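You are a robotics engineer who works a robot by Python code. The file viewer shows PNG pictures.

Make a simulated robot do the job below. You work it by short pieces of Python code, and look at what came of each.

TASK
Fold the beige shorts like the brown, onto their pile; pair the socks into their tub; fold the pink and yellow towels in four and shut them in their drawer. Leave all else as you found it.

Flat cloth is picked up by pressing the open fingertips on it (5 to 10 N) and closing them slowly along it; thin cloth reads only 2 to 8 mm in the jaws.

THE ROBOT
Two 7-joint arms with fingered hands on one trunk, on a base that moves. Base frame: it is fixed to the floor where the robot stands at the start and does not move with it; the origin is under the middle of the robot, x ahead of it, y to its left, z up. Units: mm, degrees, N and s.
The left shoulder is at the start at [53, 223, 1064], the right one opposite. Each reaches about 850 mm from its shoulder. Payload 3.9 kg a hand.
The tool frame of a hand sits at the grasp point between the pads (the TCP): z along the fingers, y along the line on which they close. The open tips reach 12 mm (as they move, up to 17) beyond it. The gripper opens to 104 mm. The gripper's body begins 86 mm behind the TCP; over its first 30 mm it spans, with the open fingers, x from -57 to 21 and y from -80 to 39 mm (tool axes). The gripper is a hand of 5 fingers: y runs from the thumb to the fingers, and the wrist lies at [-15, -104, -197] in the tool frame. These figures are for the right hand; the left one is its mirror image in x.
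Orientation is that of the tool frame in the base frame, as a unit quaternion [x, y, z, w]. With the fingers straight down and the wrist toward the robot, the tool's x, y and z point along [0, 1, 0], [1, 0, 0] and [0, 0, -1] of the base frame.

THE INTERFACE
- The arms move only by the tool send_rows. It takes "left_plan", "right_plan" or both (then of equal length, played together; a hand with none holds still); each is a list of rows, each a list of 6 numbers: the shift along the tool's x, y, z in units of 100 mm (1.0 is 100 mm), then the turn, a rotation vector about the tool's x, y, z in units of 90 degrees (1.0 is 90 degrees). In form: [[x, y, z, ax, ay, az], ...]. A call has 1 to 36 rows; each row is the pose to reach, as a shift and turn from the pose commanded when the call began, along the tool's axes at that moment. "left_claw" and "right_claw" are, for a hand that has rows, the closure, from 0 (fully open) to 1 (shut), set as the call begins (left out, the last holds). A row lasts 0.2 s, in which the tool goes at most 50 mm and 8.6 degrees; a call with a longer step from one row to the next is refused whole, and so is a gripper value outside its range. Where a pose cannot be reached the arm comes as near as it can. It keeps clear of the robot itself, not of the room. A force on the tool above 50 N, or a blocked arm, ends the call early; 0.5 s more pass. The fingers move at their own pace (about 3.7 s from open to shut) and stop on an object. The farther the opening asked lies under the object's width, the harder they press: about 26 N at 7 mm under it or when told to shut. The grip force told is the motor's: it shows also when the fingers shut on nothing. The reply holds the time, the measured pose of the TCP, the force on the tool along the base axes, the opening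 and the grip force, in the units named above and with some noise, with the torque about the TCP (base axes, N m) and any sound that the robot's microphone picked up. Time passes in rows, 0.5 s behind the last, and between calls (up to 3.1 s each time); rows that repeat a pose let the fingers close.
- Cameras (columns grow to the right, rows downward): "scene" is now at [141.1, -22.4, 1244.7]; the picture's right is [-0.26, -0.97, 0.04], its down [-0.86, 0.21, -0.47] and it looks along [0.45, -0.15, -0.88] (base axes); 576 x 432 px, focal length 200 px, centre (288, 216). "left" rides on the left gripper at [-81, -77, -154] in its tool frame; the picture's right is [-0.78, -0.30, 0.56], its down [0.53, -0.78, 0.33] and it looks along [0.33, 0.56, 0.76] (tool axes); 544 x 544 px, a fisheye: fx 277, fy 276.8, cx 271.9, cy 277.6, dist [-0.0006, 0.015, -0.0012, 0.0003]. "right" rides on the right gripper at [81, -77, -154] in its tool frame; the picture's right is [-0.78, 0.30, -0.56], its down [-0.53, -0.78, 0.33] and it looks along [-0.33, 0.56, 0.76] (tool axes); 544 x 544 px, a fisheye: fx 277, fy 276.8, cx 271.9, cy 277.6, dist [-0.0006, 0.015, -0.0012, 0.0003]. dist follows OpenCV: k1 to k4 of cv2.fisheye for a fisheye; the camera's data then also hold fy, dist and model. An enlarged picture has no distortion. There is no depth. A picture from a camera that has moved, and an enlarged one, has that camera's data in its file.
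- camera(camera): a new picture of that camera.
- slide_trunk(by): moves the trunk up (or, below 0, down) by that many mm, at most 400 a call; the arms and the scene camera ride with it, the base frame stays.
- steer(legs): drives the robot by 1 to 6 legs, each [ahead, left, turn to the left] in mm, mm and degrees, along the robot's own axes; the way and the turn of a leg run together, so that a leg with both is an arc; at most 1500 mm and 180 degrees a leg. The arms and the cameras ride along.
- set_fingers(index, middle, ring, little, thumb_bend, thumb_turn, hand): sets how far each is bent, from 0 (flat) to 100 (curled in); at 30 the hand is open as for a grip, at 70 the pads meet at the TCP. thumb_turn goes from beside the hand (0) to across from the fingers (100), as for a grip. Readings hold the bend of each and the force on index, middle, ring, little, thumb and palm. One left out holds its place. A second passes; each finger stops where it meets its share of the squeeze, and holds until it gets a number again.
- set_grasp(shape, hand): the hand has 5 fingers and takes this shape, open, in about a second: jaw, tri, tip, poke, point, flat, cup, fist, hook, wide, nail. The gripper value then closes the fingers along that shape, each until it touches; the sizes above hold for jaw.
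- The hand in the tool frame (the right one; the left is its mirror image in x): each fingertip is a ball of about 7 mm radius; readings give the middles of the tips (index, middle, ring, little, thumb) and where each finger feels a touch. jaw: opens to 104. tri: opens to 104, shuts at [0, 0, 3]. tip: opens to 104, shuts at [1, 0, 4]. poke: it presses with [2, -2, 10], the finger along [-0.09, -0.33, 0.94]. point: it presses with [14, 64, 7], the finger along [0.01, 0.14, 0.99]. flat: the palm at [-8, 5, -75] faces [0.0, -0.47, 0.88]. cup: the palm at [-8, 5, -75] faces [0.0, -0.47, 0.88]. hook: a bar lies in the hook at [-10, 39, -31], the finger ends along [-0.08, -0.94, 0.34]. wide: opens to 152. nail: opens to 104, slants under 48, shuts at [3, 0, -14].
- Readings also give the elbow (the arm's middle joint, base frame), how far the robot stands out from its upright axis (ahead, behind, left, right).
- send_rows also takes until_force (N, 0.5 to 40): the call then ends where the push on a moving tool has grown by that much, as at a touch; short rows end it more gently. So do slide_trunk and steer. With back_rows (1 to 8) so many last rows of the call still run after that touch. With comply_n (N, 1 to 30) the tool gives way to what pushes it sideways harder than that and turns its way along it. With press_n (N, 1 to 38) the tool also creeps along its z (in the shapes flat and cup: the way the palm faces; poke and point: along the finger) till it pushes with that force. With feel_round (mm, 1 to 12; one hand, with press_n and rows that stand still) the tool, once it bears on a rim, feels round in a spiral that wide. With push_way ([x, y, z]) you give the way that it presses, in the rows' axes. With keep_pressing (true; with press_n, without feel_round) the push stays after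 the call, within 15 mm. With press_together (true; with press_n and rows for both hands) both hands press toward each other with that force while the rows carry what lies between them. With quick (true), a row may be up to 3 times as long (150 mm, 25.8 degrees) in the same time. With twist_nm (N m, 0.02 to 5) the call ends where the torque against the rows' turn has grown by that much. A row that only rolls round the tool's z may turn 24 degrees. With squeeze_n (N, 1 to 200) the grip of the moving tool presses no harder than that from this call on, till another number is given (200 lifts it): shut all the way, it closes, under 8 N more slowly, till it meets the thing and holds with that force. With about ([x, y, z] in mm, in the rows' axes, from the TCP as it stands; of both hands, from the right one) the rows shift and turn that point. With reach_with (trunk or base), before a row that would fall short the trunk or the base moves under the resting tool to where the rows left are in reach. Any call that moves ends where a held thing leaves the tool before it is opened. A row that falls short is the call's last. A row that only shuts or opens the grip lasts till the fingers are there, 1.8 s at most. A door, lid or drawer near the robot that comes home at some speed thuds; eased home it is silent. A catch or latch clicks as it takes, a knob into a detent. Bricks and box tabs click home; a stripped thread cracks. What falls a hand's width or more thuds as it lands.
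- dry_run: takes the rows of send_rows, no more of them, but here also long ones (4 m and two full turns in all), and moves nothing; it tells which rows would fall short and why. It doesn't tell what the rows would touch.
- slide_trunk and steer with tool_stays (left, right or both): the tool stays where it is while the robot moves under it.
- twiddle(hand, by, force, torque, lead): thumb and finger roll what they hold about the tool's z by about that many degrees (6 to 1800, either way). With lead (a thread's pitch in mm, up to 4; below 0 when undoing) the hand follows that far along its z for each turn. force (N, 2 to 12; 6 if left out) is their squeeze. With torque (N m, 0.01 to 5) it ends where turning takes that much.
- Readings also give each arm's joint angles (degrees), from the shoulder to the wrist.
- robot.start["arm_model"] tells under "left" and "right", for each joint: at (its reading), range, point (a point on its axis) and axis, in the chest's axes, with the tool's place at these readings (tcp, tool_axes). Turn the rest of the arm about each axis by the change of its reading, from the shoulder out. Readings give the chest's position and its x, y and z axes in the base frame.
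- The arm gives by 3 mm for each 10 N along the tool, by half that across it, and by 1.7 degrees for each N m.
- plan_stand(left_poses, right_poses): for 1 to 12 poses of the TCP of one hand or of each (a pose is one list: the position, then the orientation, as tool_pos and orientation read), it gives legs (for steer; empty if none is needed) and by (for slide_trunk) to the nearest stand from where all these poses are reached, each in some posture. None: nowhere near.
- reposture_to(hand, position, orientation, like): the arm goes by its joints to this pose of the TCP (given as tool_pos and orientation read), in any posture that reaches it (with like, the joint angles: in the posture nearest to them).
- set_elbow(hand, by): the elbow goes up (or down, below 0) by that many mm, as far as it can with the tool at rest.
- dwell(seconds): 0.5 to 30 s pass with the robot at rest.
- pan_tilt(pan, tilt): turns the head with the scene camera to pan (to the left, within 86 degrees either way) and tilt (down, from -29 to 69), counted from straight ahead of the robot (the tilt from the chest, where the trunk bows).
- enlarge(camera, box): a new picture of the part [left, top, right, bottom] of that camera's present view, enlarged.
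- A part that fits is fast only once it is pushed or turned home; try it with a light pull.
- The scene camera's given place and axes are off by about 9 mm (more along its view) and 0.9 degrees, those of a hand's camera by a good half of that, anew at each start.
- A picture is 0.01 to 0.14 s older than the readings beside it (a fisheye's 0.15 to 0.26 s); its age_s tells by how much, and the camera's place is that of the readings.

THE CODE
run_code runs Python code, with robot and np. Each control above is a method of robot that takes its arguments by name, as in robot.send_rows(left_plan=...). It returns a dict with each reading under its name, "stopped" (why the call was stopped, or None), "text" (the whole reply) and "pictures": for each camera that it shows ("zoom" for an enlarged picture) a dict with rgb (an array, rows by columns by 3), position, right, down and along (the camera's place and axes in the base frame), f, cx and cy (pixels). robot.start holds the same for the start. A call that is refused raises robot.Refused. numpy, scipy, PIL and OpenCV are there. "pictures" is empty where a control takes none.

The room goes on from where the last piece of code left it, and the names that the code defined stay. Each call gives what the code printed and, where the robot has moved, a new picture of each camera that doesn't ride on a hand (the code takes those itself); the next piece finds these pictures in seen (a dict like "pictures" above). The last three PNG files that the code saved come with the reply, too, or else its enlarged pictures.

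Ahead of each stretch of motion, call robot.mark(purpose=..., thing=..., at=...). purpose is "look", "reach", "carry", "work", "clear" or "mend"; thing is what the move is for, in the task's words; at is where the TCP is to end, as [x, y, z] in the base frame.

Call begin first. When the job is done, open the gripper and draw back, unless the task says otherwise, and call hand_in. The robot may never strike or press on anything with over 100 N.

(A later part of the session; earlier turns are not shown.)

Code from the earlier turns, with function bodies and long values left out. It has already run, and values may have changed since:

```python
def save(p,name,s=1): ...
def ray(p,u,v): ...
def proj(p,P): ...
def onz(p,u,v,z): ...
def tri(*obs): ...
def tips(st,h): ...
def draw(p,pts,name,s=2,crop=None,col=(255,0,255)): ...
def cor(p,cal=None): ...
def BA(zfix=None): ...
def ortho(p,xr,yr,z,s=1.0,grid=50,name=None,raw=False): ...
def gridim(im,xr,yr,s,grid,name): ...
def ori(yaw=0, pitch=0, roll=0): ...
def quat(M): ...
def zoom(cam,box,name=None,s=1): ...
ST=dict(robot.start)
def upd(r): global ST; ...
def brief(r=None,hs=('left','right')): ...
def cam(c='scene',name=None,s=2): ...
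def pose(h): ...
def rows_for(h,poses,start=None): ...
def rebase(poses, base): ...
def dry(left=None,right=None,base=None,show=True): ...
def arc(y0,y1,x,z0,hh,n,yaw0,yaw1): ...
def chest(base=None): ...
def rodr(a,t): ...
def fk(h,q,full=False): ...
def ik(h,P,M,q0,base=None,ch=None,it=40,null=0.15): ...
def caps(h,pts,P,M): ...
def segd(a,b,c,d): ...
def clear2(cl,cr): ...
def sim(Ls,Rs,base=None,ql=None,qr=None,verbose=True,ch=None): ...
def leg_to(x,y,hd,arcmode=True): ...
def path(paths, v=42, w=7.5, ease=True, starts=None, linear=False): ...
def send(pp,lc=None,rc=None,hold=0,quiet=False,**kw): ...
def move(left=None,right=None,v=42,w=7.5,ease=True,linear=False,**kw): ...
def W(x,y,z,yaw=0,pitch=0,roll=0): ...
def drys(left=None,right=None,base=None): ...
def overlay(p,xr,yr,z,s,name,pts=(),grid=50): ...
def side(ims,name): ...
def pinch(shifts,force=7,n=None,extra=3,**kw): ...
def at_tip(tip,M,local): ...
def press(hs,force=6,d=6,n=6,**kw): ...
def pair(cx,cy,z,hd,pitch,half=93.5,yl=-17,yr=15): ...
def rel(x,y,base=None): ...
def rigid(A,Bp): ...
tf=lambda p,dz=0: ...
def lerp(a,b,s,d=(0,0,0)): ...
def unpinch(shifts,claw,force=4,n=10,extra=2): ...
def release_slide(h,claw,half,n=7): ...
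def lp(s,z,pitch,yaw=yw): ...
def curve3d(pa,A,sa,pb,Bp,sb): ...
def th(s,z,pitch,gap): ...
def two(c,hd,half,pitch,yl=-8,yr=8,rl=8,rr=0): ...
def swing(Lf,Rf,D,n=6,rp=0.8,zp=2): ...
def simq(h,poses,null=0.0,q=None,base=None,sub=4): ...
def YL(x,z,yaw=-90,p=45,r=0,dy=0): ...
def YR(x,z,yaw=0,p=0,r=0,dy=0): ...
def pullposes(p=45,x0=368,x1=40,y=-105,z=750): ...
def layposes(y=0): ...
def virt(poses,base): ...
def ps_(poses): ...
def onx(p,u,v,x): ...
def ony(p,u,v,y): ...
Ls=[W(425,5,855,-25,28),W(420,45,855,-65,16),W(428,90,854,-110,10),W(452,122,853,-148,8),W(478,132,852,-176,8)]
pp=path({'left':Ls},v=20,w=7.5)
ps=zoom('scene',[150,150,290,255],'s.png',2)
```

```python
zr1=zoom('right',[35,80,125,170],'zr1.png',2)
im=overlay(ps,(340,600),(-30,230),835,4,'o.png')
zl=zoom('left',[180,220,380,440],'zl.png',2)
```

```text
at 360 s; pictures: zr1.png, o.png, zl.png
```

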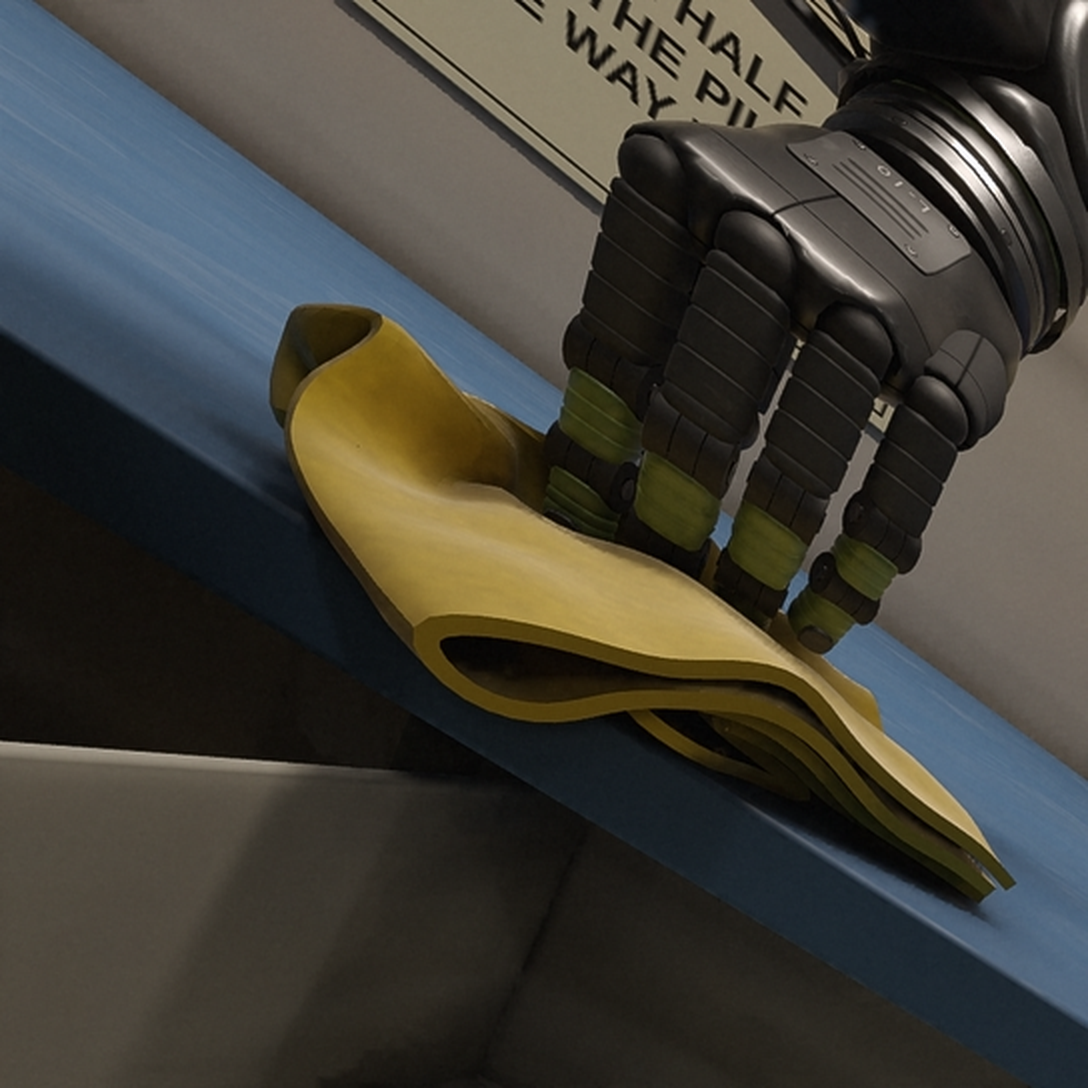

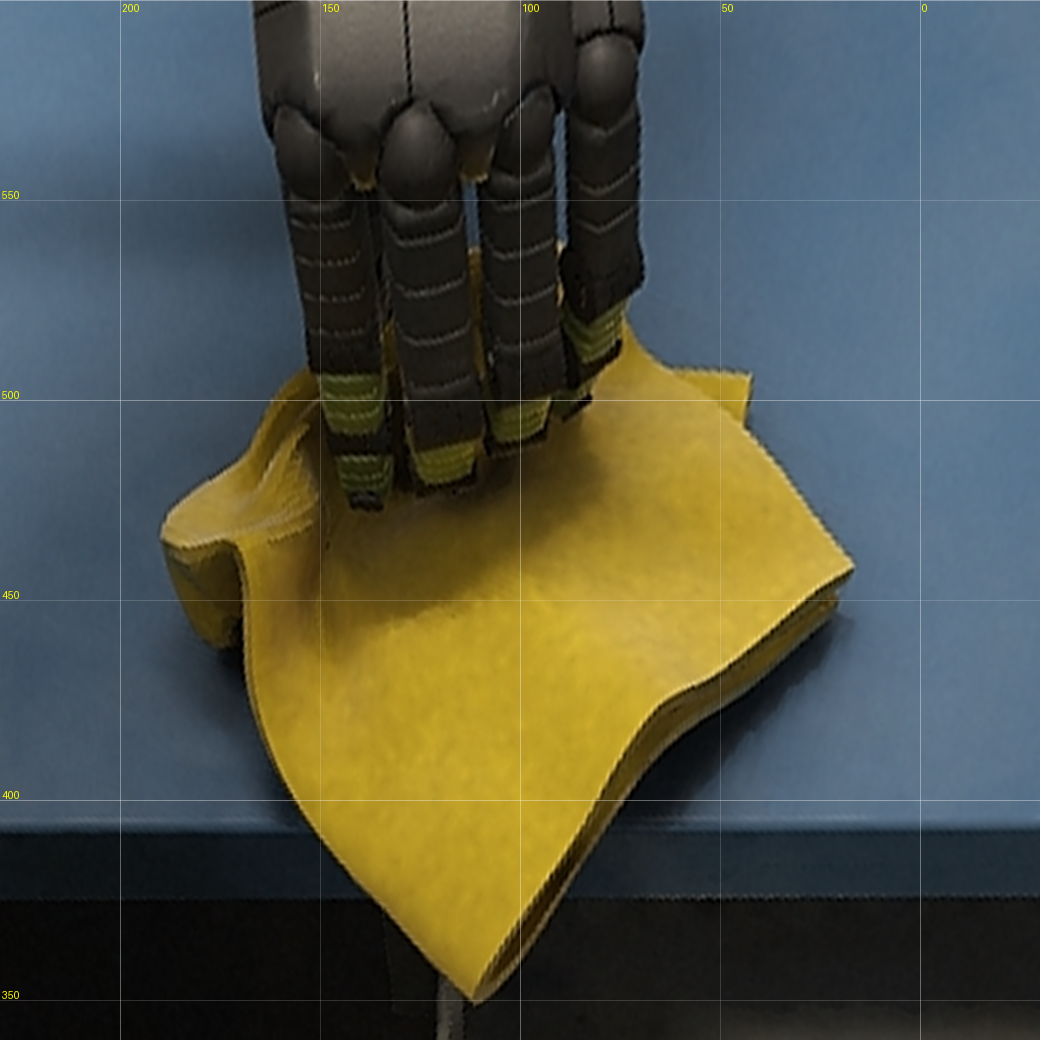

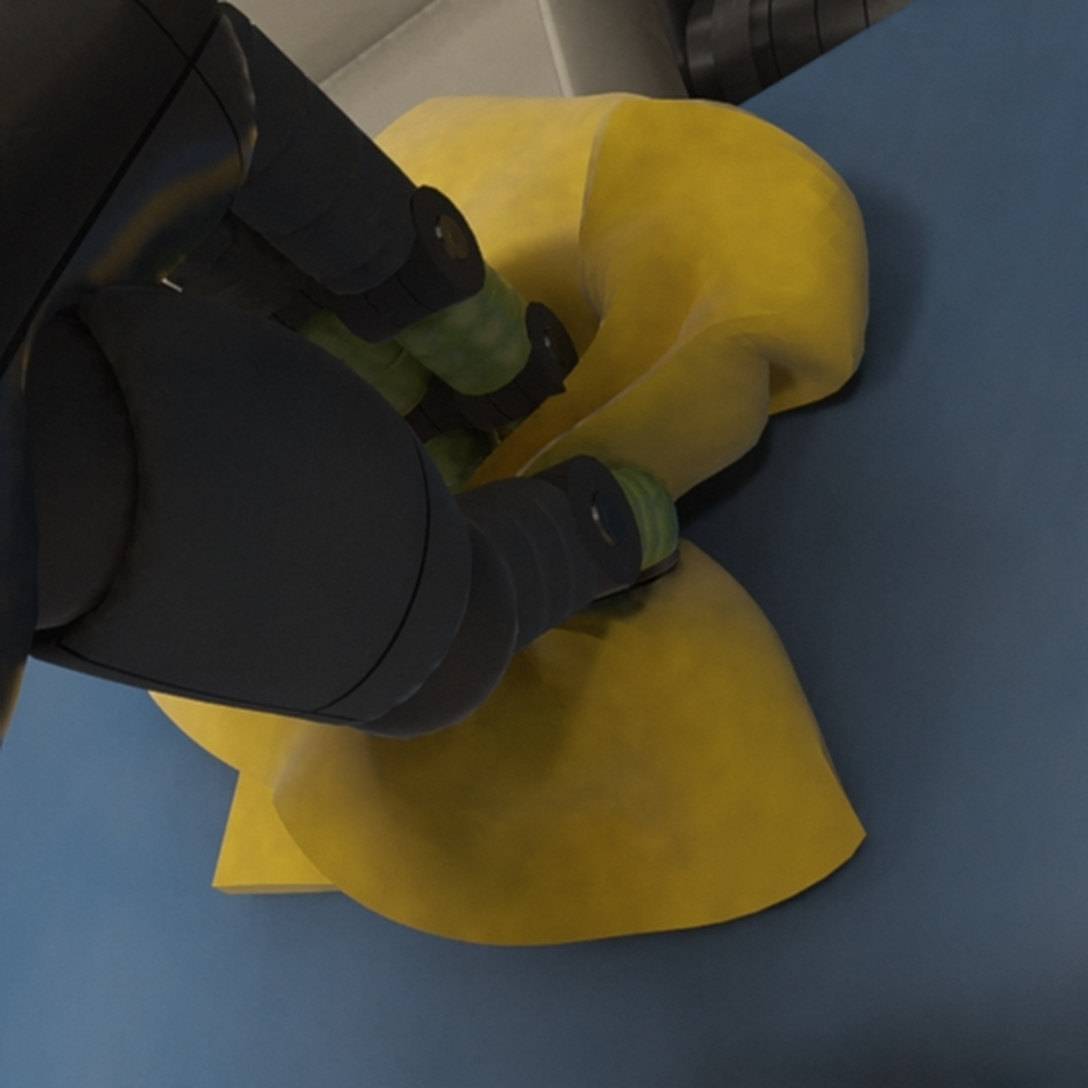

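```python
robot.mark(purpose='mend',thing='yellow towel: turn its open ends to the table edge',at=[470,56,851])
r=upd(robot.steer(legs=[[0,0,-8.5]])); brief(r,['left','right'])
ps=zoom('scene',[150,140,290,245],'s.png',2)
im=overlay(ps,(320,580),(-70,190),835,4,'o.png')
zr1=zoom('right',[25,60,135,170],'zr1.png',2)
```

```text
t 360.9 stopped None base [-71.4, 142.2, -33.9] chest [-85.4, 151.2, 1162.6]
  left [470.3, 51.5, 850.2] F [-0.8, 1.5, 9.5] gap 0.0 grip 25.9 ff [0.0, 0.0, 0.0, 0.0, 0.1, 0.0] q [82, 19, -98, 30, 125, -111, -138]
  right [3.1, -192.8, 852.9] F [-0.1, 0.0, 0.0] gap 35.2 grip 0.1 ff [0.0, 0.1, 0.1, 0.0, 0.0, 0.1] q [-64, 39, 4, 144, 101, 17, -78]
at 361 s; pictures: scene, s.png, o.png, zr1.png
```

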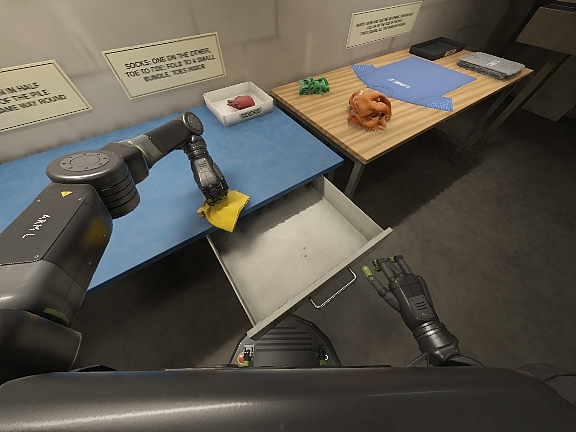

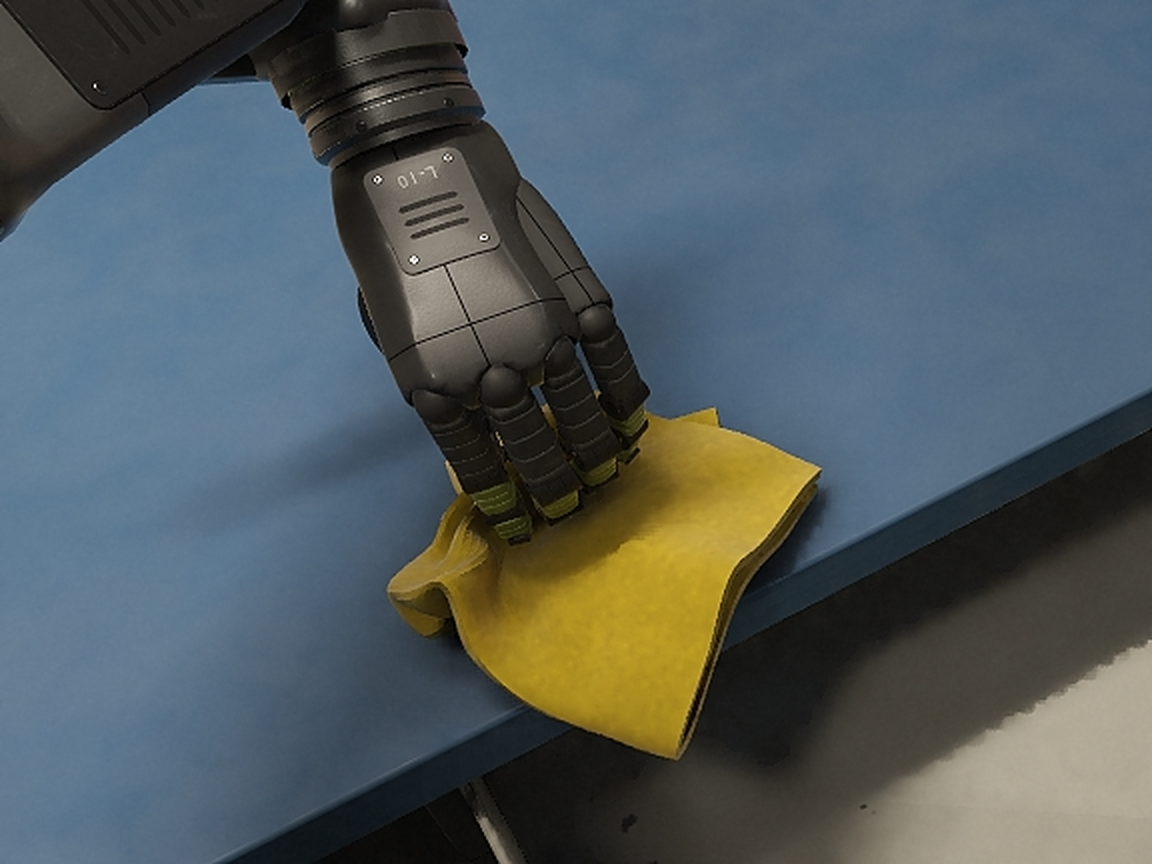

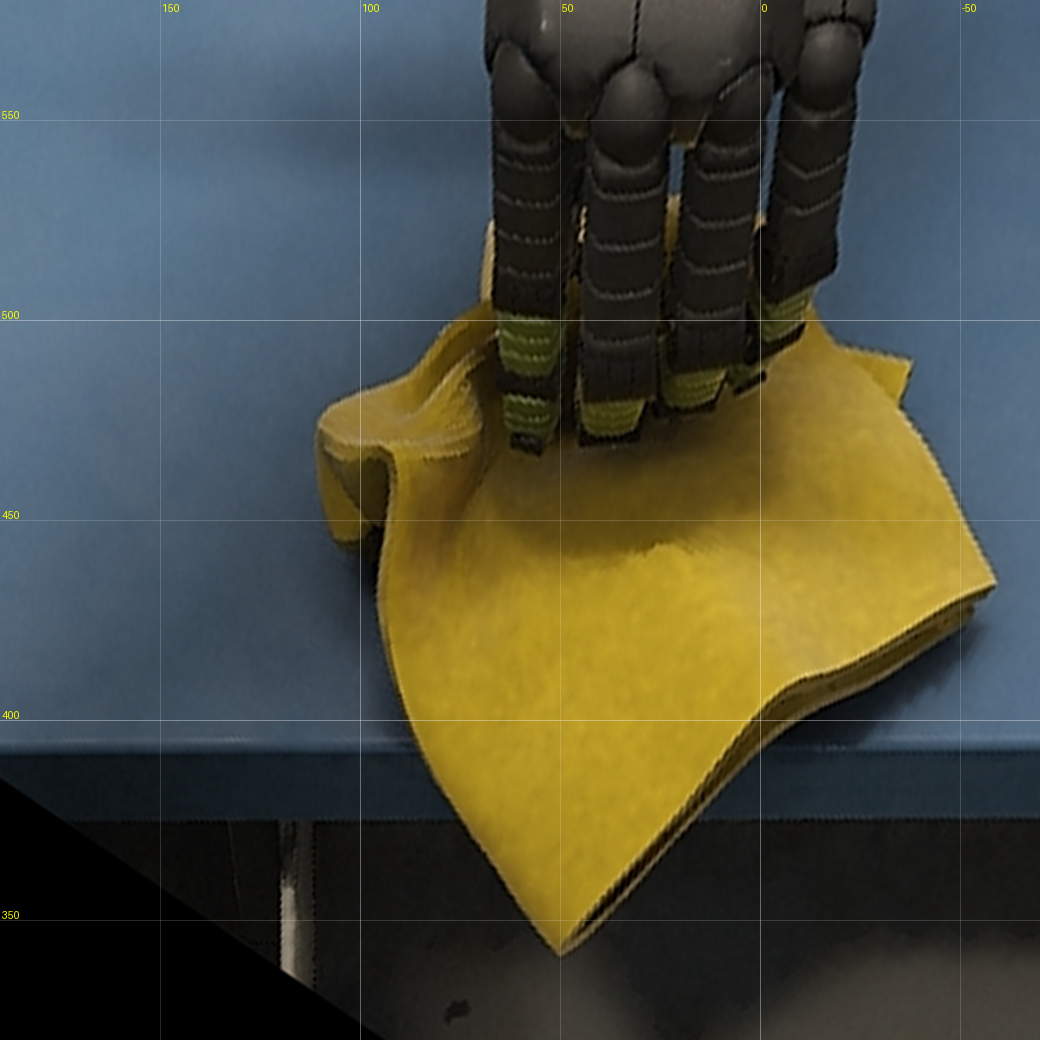

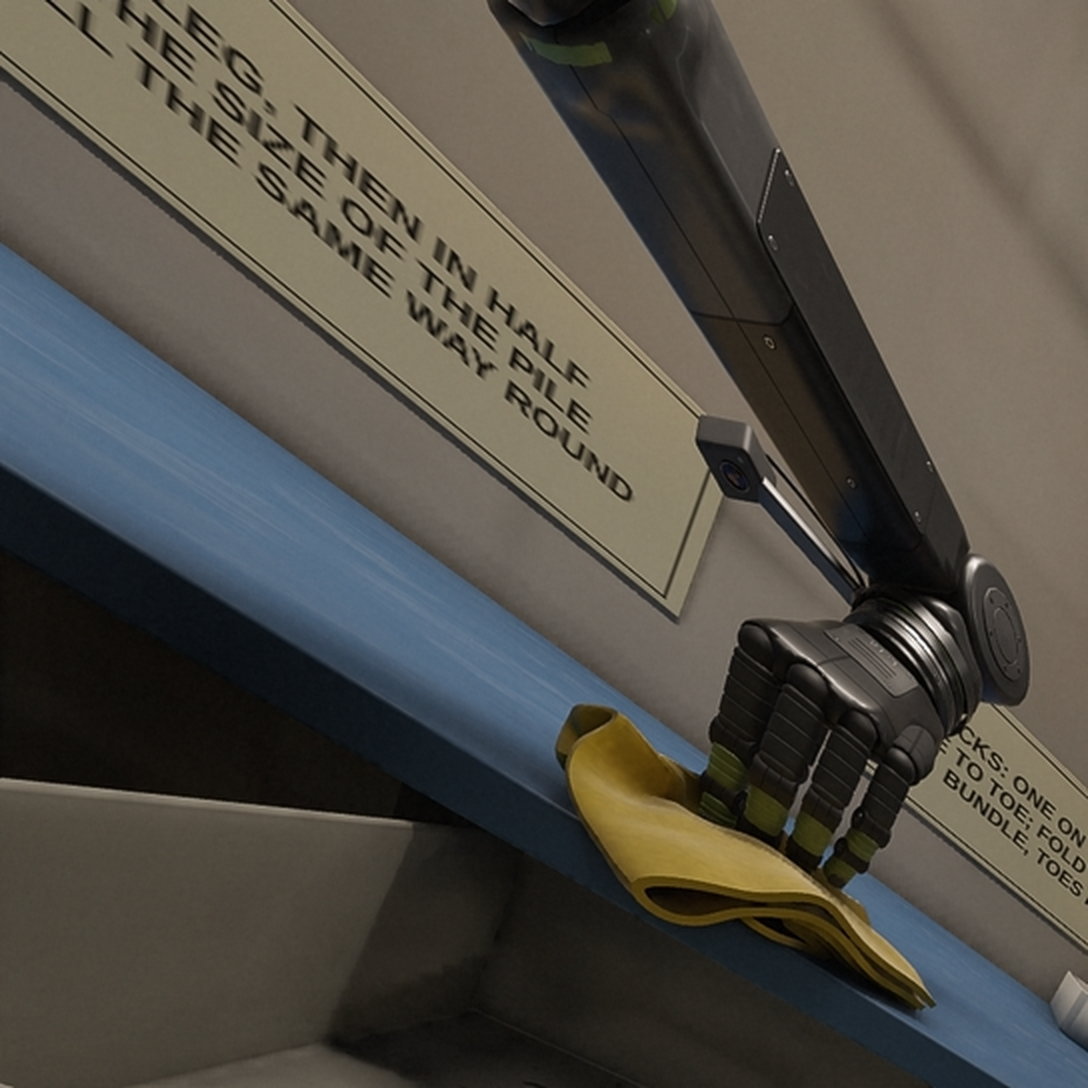

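```python
PL,ML=pose('left'); PR,MR=pose('right')
Rs=[W(120,-215,880,5,45),W(230,-200,875,35,50),W(318,-135,850,55,58)]
simq('right',Rs,0.0); simq('right',Rs,0.05); drys(None,Rs)
G=W(384,-34,832,57,60)
for q0 in ([16,45,-24,82,144,-77,-98],[16,20,-10,82,110,-77,-80]):
    q,e,pts=ik('right',*G,q0,it=80,null=0.03); print(round(e),q.round(),pts[3].round())
```

```text
r 0 [-28, 57, -4, 130, 118, -4, -75] [-390, -242, 997]
r 0 [14, 41, -22, 99, 124, -47, -82] [-235, -266, 917]
r 0 [34, 19, -32, 65, 128, -71, -96] [-84, -236, 904]
r 0 [-28, 54, -2, 130, 104, -7, -62] [-391, -231, 986]
r 0 [11, 32, -12, 99, 113, -55, -76] [-221, -229, 887]
r 0 [31, 13, -18, 65, 115, -78, -92] [-73, -203, 887]
every row is in reach
0 [  35.    1.  -27.   53.  115.  -71. -100.] [ -14. -159.  896.]
0 [ 34.  -2. -20.  53. 108. -74. -98.] [ -11. -142.  892.]
at 361 s; pictures: scene
```

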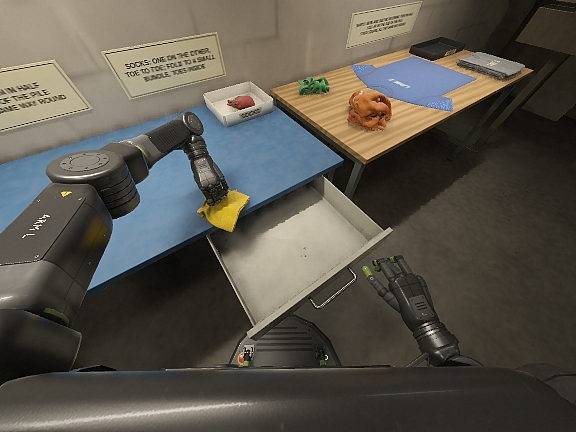

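```python
Ls=[(PL+np.array([-52,-2,2])*s,ML) for s in (0.33,0.66,1)]
drys(Ls,Rs)
robot.mark(purpose='reach',thing='open corner of the yellow towel',at=[384,-34,832])
r=upd(robot.set_grasp(shape='jaw',hand='right'))
r=move(left=Ls,right=Rs,v=30,w=7,rc=0.62)
ps=zoom('scene',[160,150,300,255],'s.png',2)
pr=cam('right','r.png',2)
zr1=zoom('right',[150,220,330,400],'zr1.png',2)
```

```text
every row is in reach
t 365.7 stopped None base [-71.5, 142.2, -33.9] chest [-82.4, 150.3, 1163.1]
  left [421.3, 49.2, 851.6] F [1.3, 0.7, 7.4] gap 0.0 grip 26.5 ff [0.0, 0.0, 0.0, 0.0, 0.0, 0.0] q [82, 29, -96, 56, 126, -102, -124]
  right [318.3, -135.9, 849.2] F [0.4, 0.1, 0.8] gap 39.8 grip 0.0 ff [0.1, 0.1, 0.1, 0.1, 0.0, 0.0] q [33, 20, -31, 66, 128, -71, -95]
   ["left joints allow a turn about the tool's z of: [60.0, -110.0]", "right joints allow a turn about the tool's z of: [60.0, -100.0]"]
at 366 s; pictures: scene, s.png, r.png, zr1.png
```

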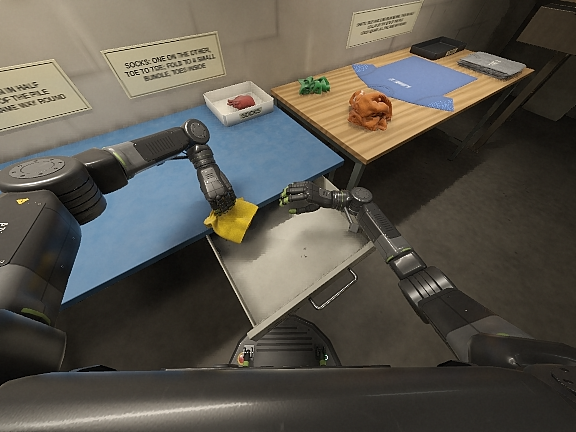

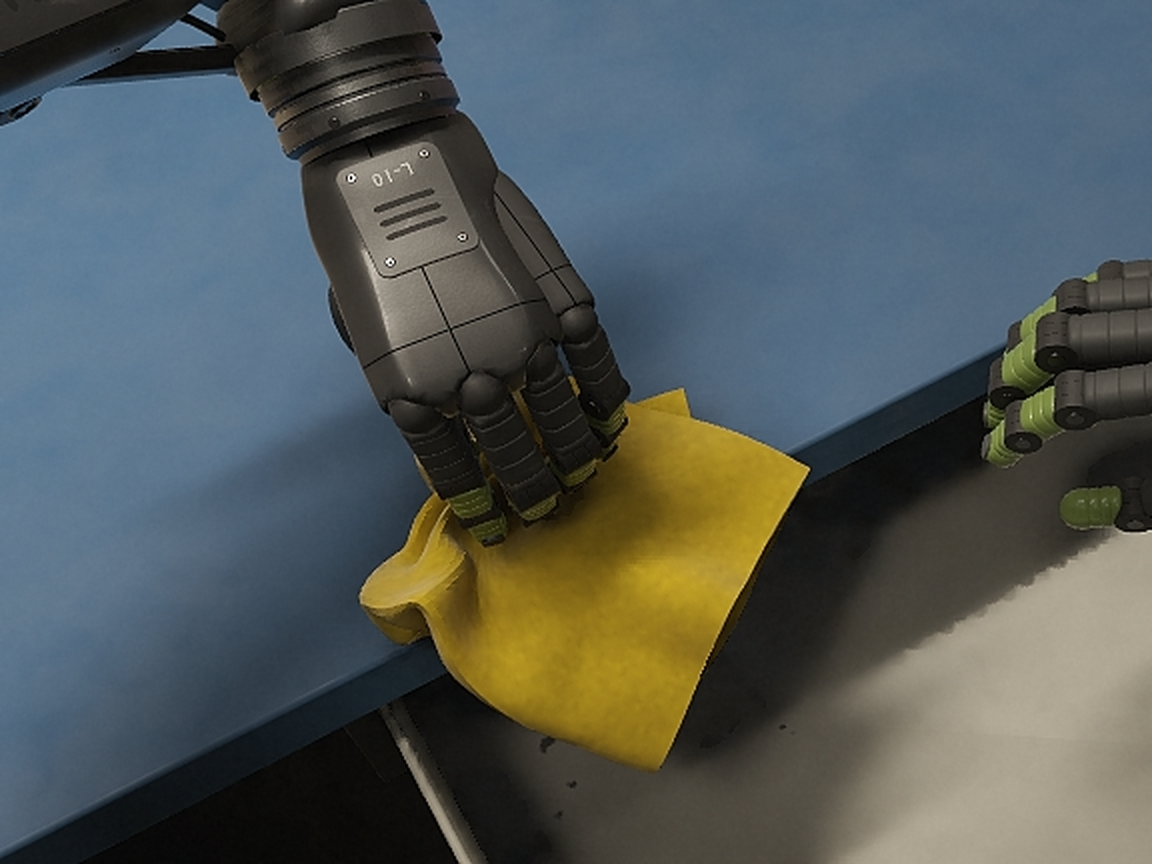

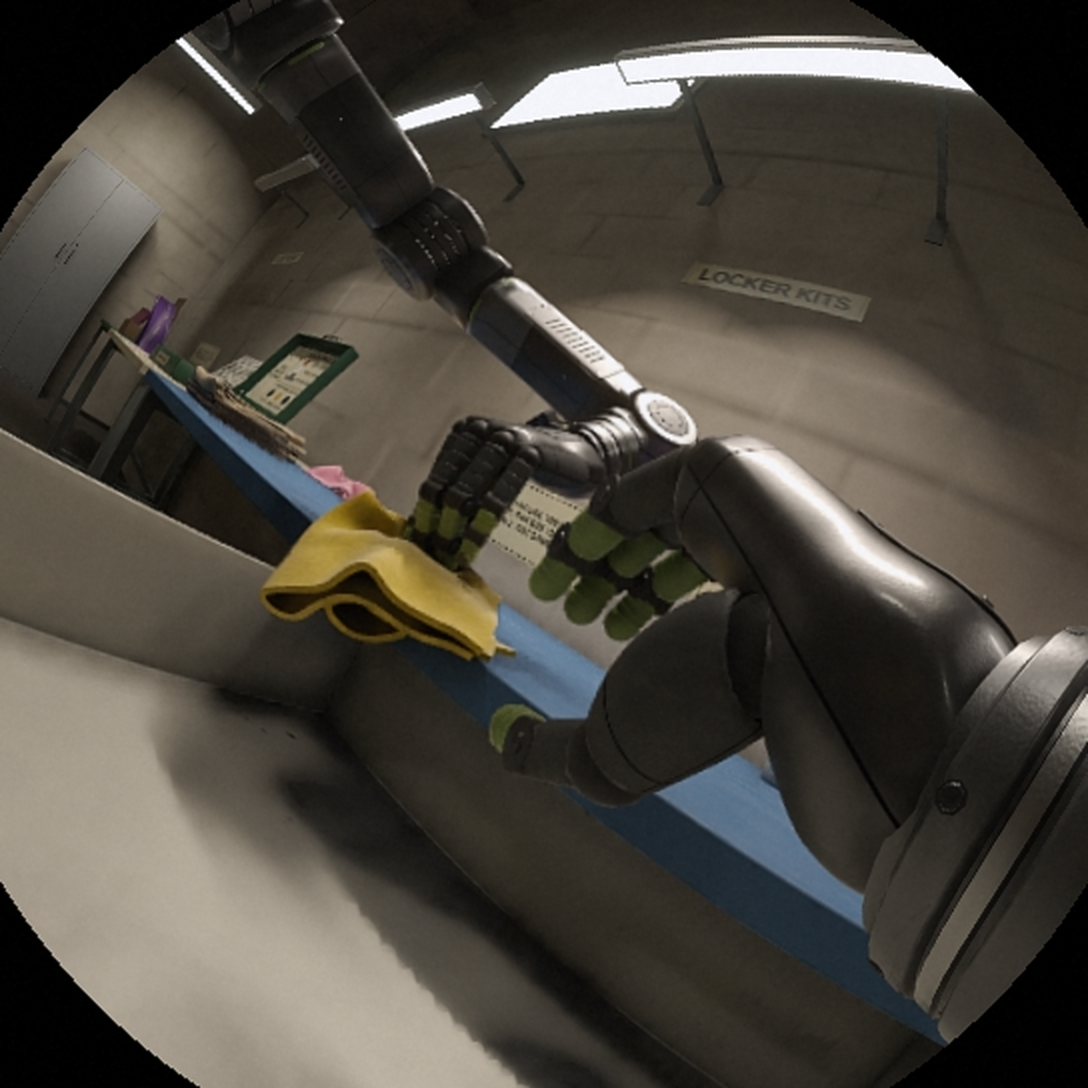

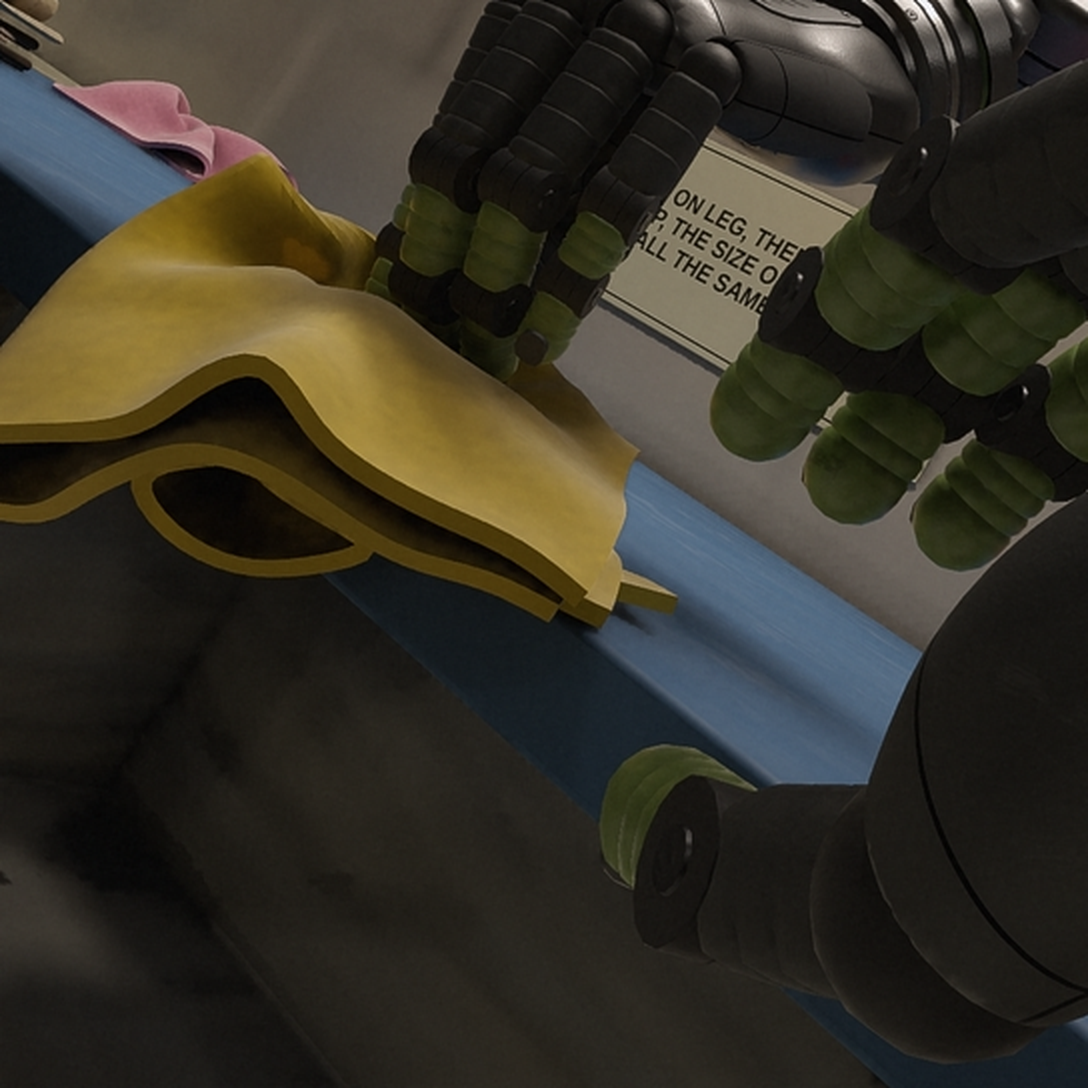

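```python
B_=tri((cor(ps),809/2,467/2),(cor(zr1),587/2,590/2)); print('B',B_)
print('A',tri((cor(ps),684/2,389/2),(cor(zr1),677/2,598/2)))
print('tube',tri((cor(ps),659/2,770/2),(cor(pr),263/2,597/2)))
for nm,u,v in[('D',553,618),('C',603,625),('lowtube',372,550),('lowtube2',135,485)]:
    o,d=ray(cor(zr1),u/2,v/2); print(nm,[(o+d*(x-o[0])/d[0]).round() for x in(360,380,400,420,440)])
im=overlay(ps,(280,540),(-90,170),830,4,'o.png')
zr2=zoom('right',[200,290,275,345],'zr2.png',2)
```

```text
B (array([387.7, -63.5, 826.8]), [1.4, 1.4])
A (array([452.3, -40.6, 827.5]), [1.2, 1.2])
tube (array([326.4,  44. , 778.8]), [1.1, 1.1])
D [array([360., -79., 823.]), array([380., -64., 819.]), array([400., -50., 815.]), array([420., -36., 811.]), array([440., -21., 808.])]
C [array([360., -88., 827.]), array([380., -75., 824.]), array([400., -61., 820.]), array([420., -48., 817.]), array([440., -34., 813.])]
lowtube [array([360., -36., 812.]), array([380., -17., 807.]), array([400.,   1., 802.]), array([420.,  20., 797.]), array([440.,  39., 792.])]
lowtube2 [array([360.,  31., 790.]), array([380.,  56., 783.]), array([400.,  81., 776.]), array([420., 106., 769.]), array([440., 131., 762.])]
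at 366 s; pictures: o.png, zr2.png
```

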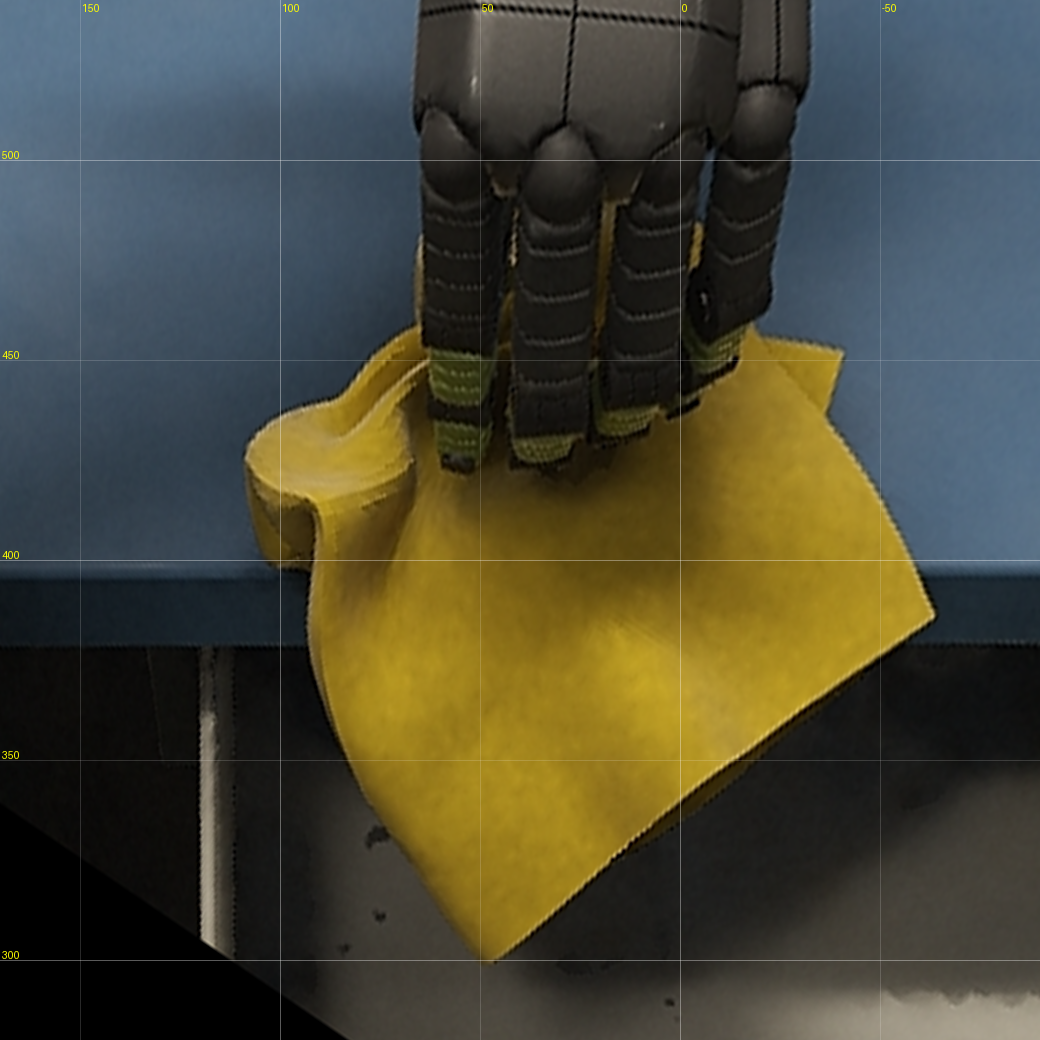

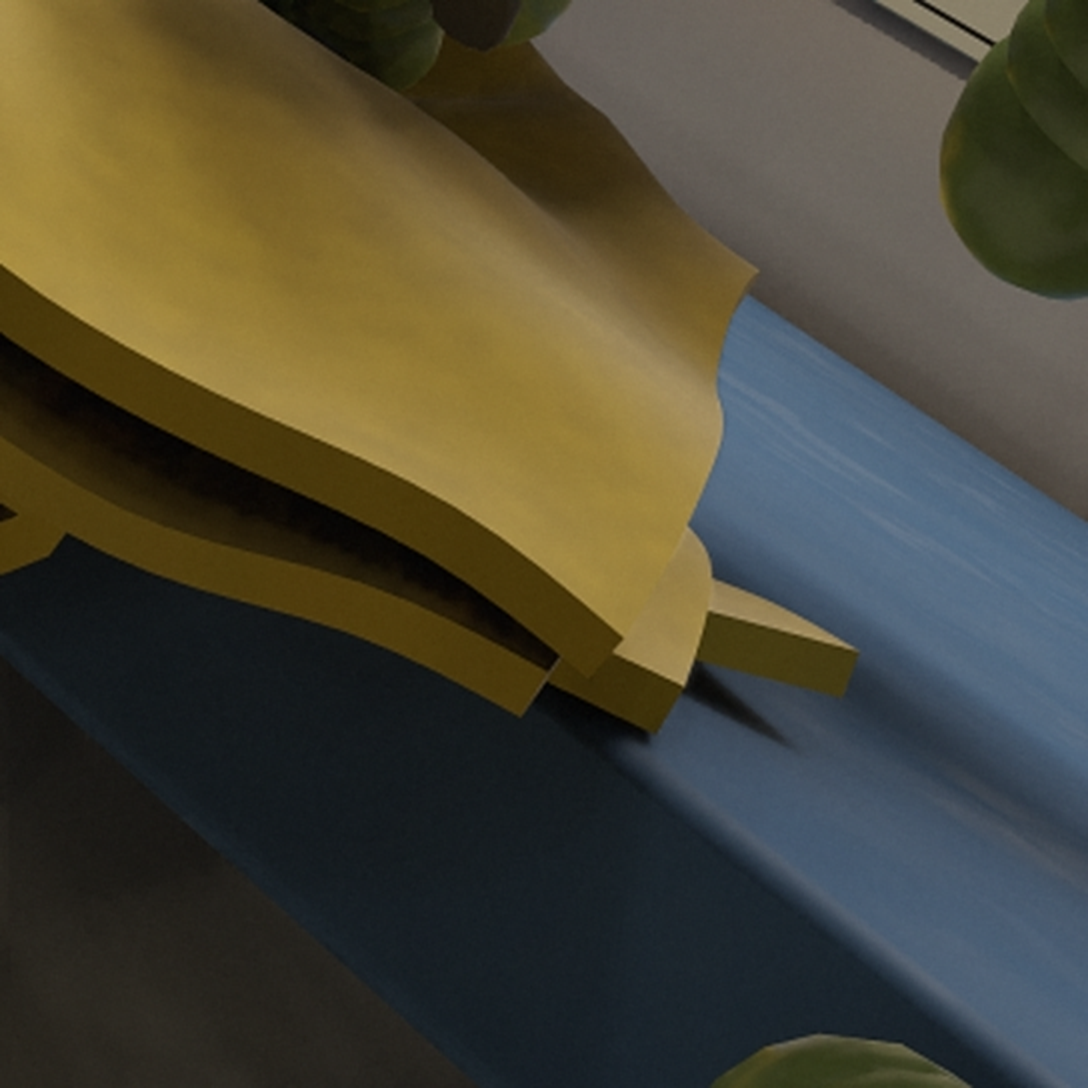

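```python
M=ori(57,60); tl=np.array(ST['right_fingertips'][4]); print(tl)
G=at_tip([384,-42,803],M,tl); A=(G[0]-np.array([0.545,0.839,0])*42,M)
print(sim([pose('left')]*2,[A,G]))
robot.mark(purpose='reach',thing='open corner of the yellow towel',at=G[0].round().tolist())
r=move(right=[A,G],v=18)
print(tips(ST,'right').round())
zr2=zoom('right',[215,270,345,400],'zr2.png',2)
ps=zoom('scene',[190,170,290,245],'s.png',2)
```

```text
[  0.4 -26.3   2.9]
0 l e0 q[72, 28, -73, 56, 110, -111, -119] el[384, 272, 1062] r e0 q[34, 2, -19, 54, 110, -77, -99] el[-21, -161, 891]  clr 60
1 l e0 q[72, 28, -72, 56, 109, -111, -119] el[383, 272, 1060] r e0 q[35, -3, -20, 51, 108, -75, -100] el[-3, -142, 895]  clr 21
(np.float64(0.0), np.float64(3.6), np.float64(21.0))
t 367.9 stopped None base [-71.5, 142.2, -33.9] chest [-81.8, 150.7, 1162.5]
  right [390.8, -33.5, 827.1] F [0.1, 0.0, 0.9] gap 39.8 grip 0.0 ff [0.0, 0.0, 0.0, 0.1, 0.0, 0.1] q [38, 4, -36, 52, 124, -68, -103]
   ["right joints allow a turn about the tool's z of: [50.0, -50.0]"]
[[395. -15. 848.]
 [409. -25. 849.]
 [420. -36. 850.]
 [430. -53. 859.]
 [385. -42. 803.]]
at 368 s; pictures: scene, zr2.png, s.png
```

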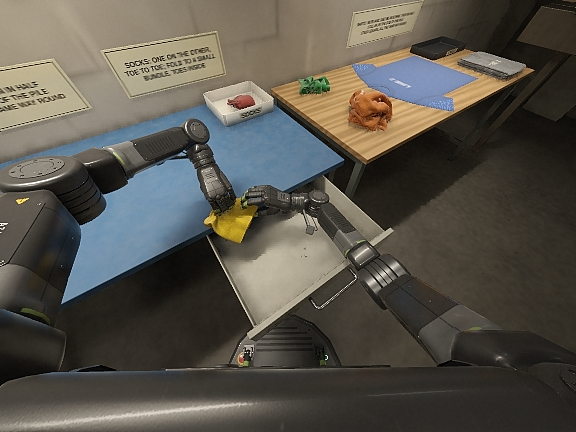

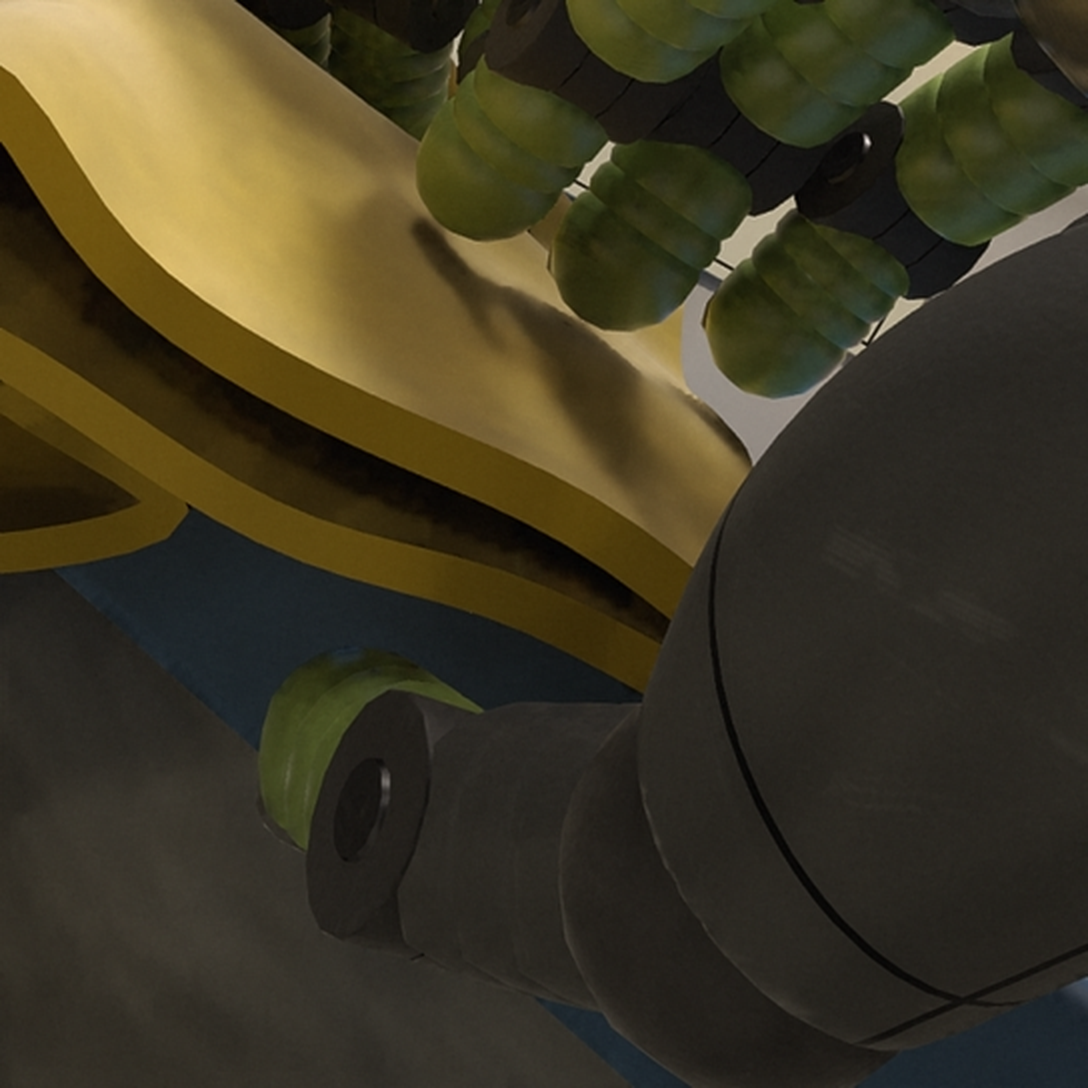

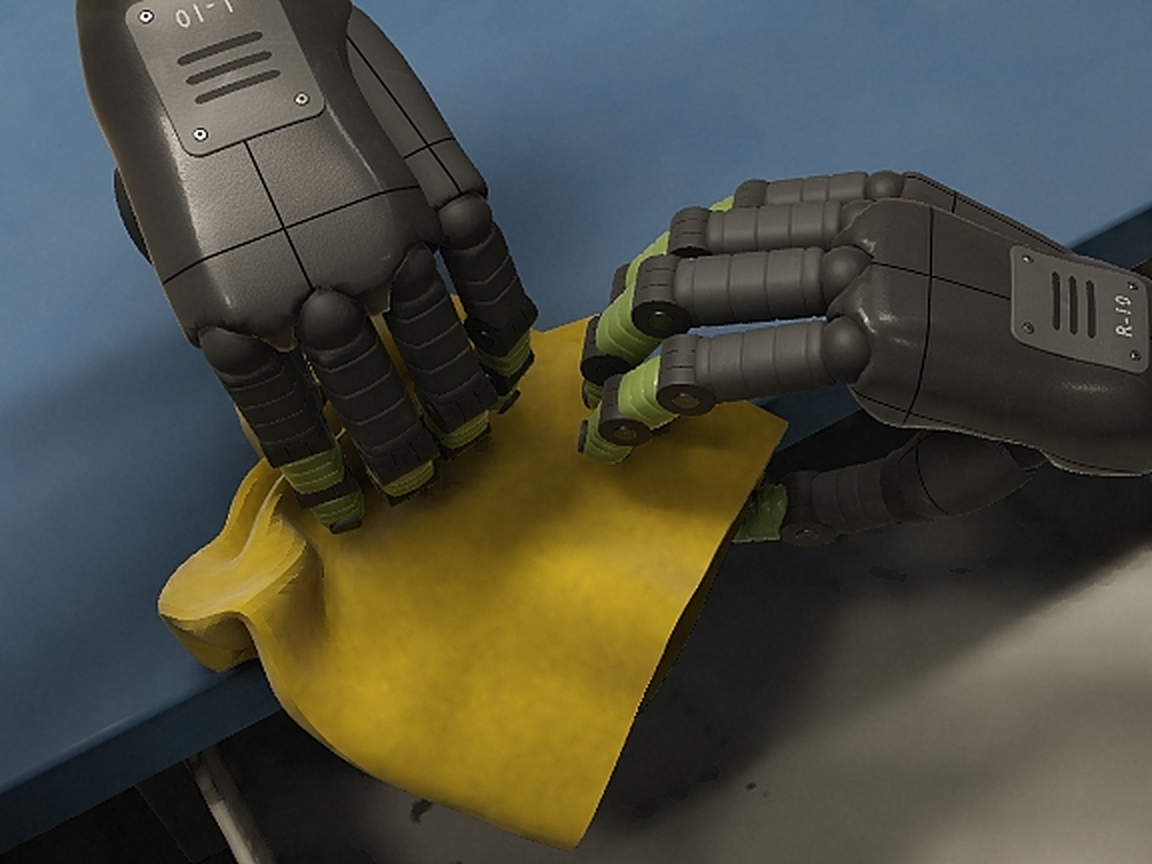

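```python
P,M=pose('right'); d=np.array([-4.5,-7.5,13])
r=send({'right':[(P+d*min(1,(i+1)/6),M) for i in range(11)]},rc=1.0)
zr2=zoom('right',[215,270,345,400],'zr2.png',2)
ps=zoom('scene',[190,170,290,245],'s.png',2)
```

```text
t 370.3 stopped None base [-71.5, 142.2, -33.9] chest [-81.9, 150.7, 1162.5]
  right [385.5, -40.8, 840.1] F [0.8, 1.0, 1.5] gap 0.0 grip 25.9 ff [0.0, 0.1, 0.0, 0.0, 0.1, 0.0] q [38, 5, -35, 56, 123, -67, -100]
   ['left_mean force: [0.79, 0.08, 7.4]', 'right_mean force: [0.59, 0.78, 1.12]', "right joints allow a turn about the tool's z of: [50.0, -80.0]"]
at 371 s; pictures: scene, zr2.png, s.png
```

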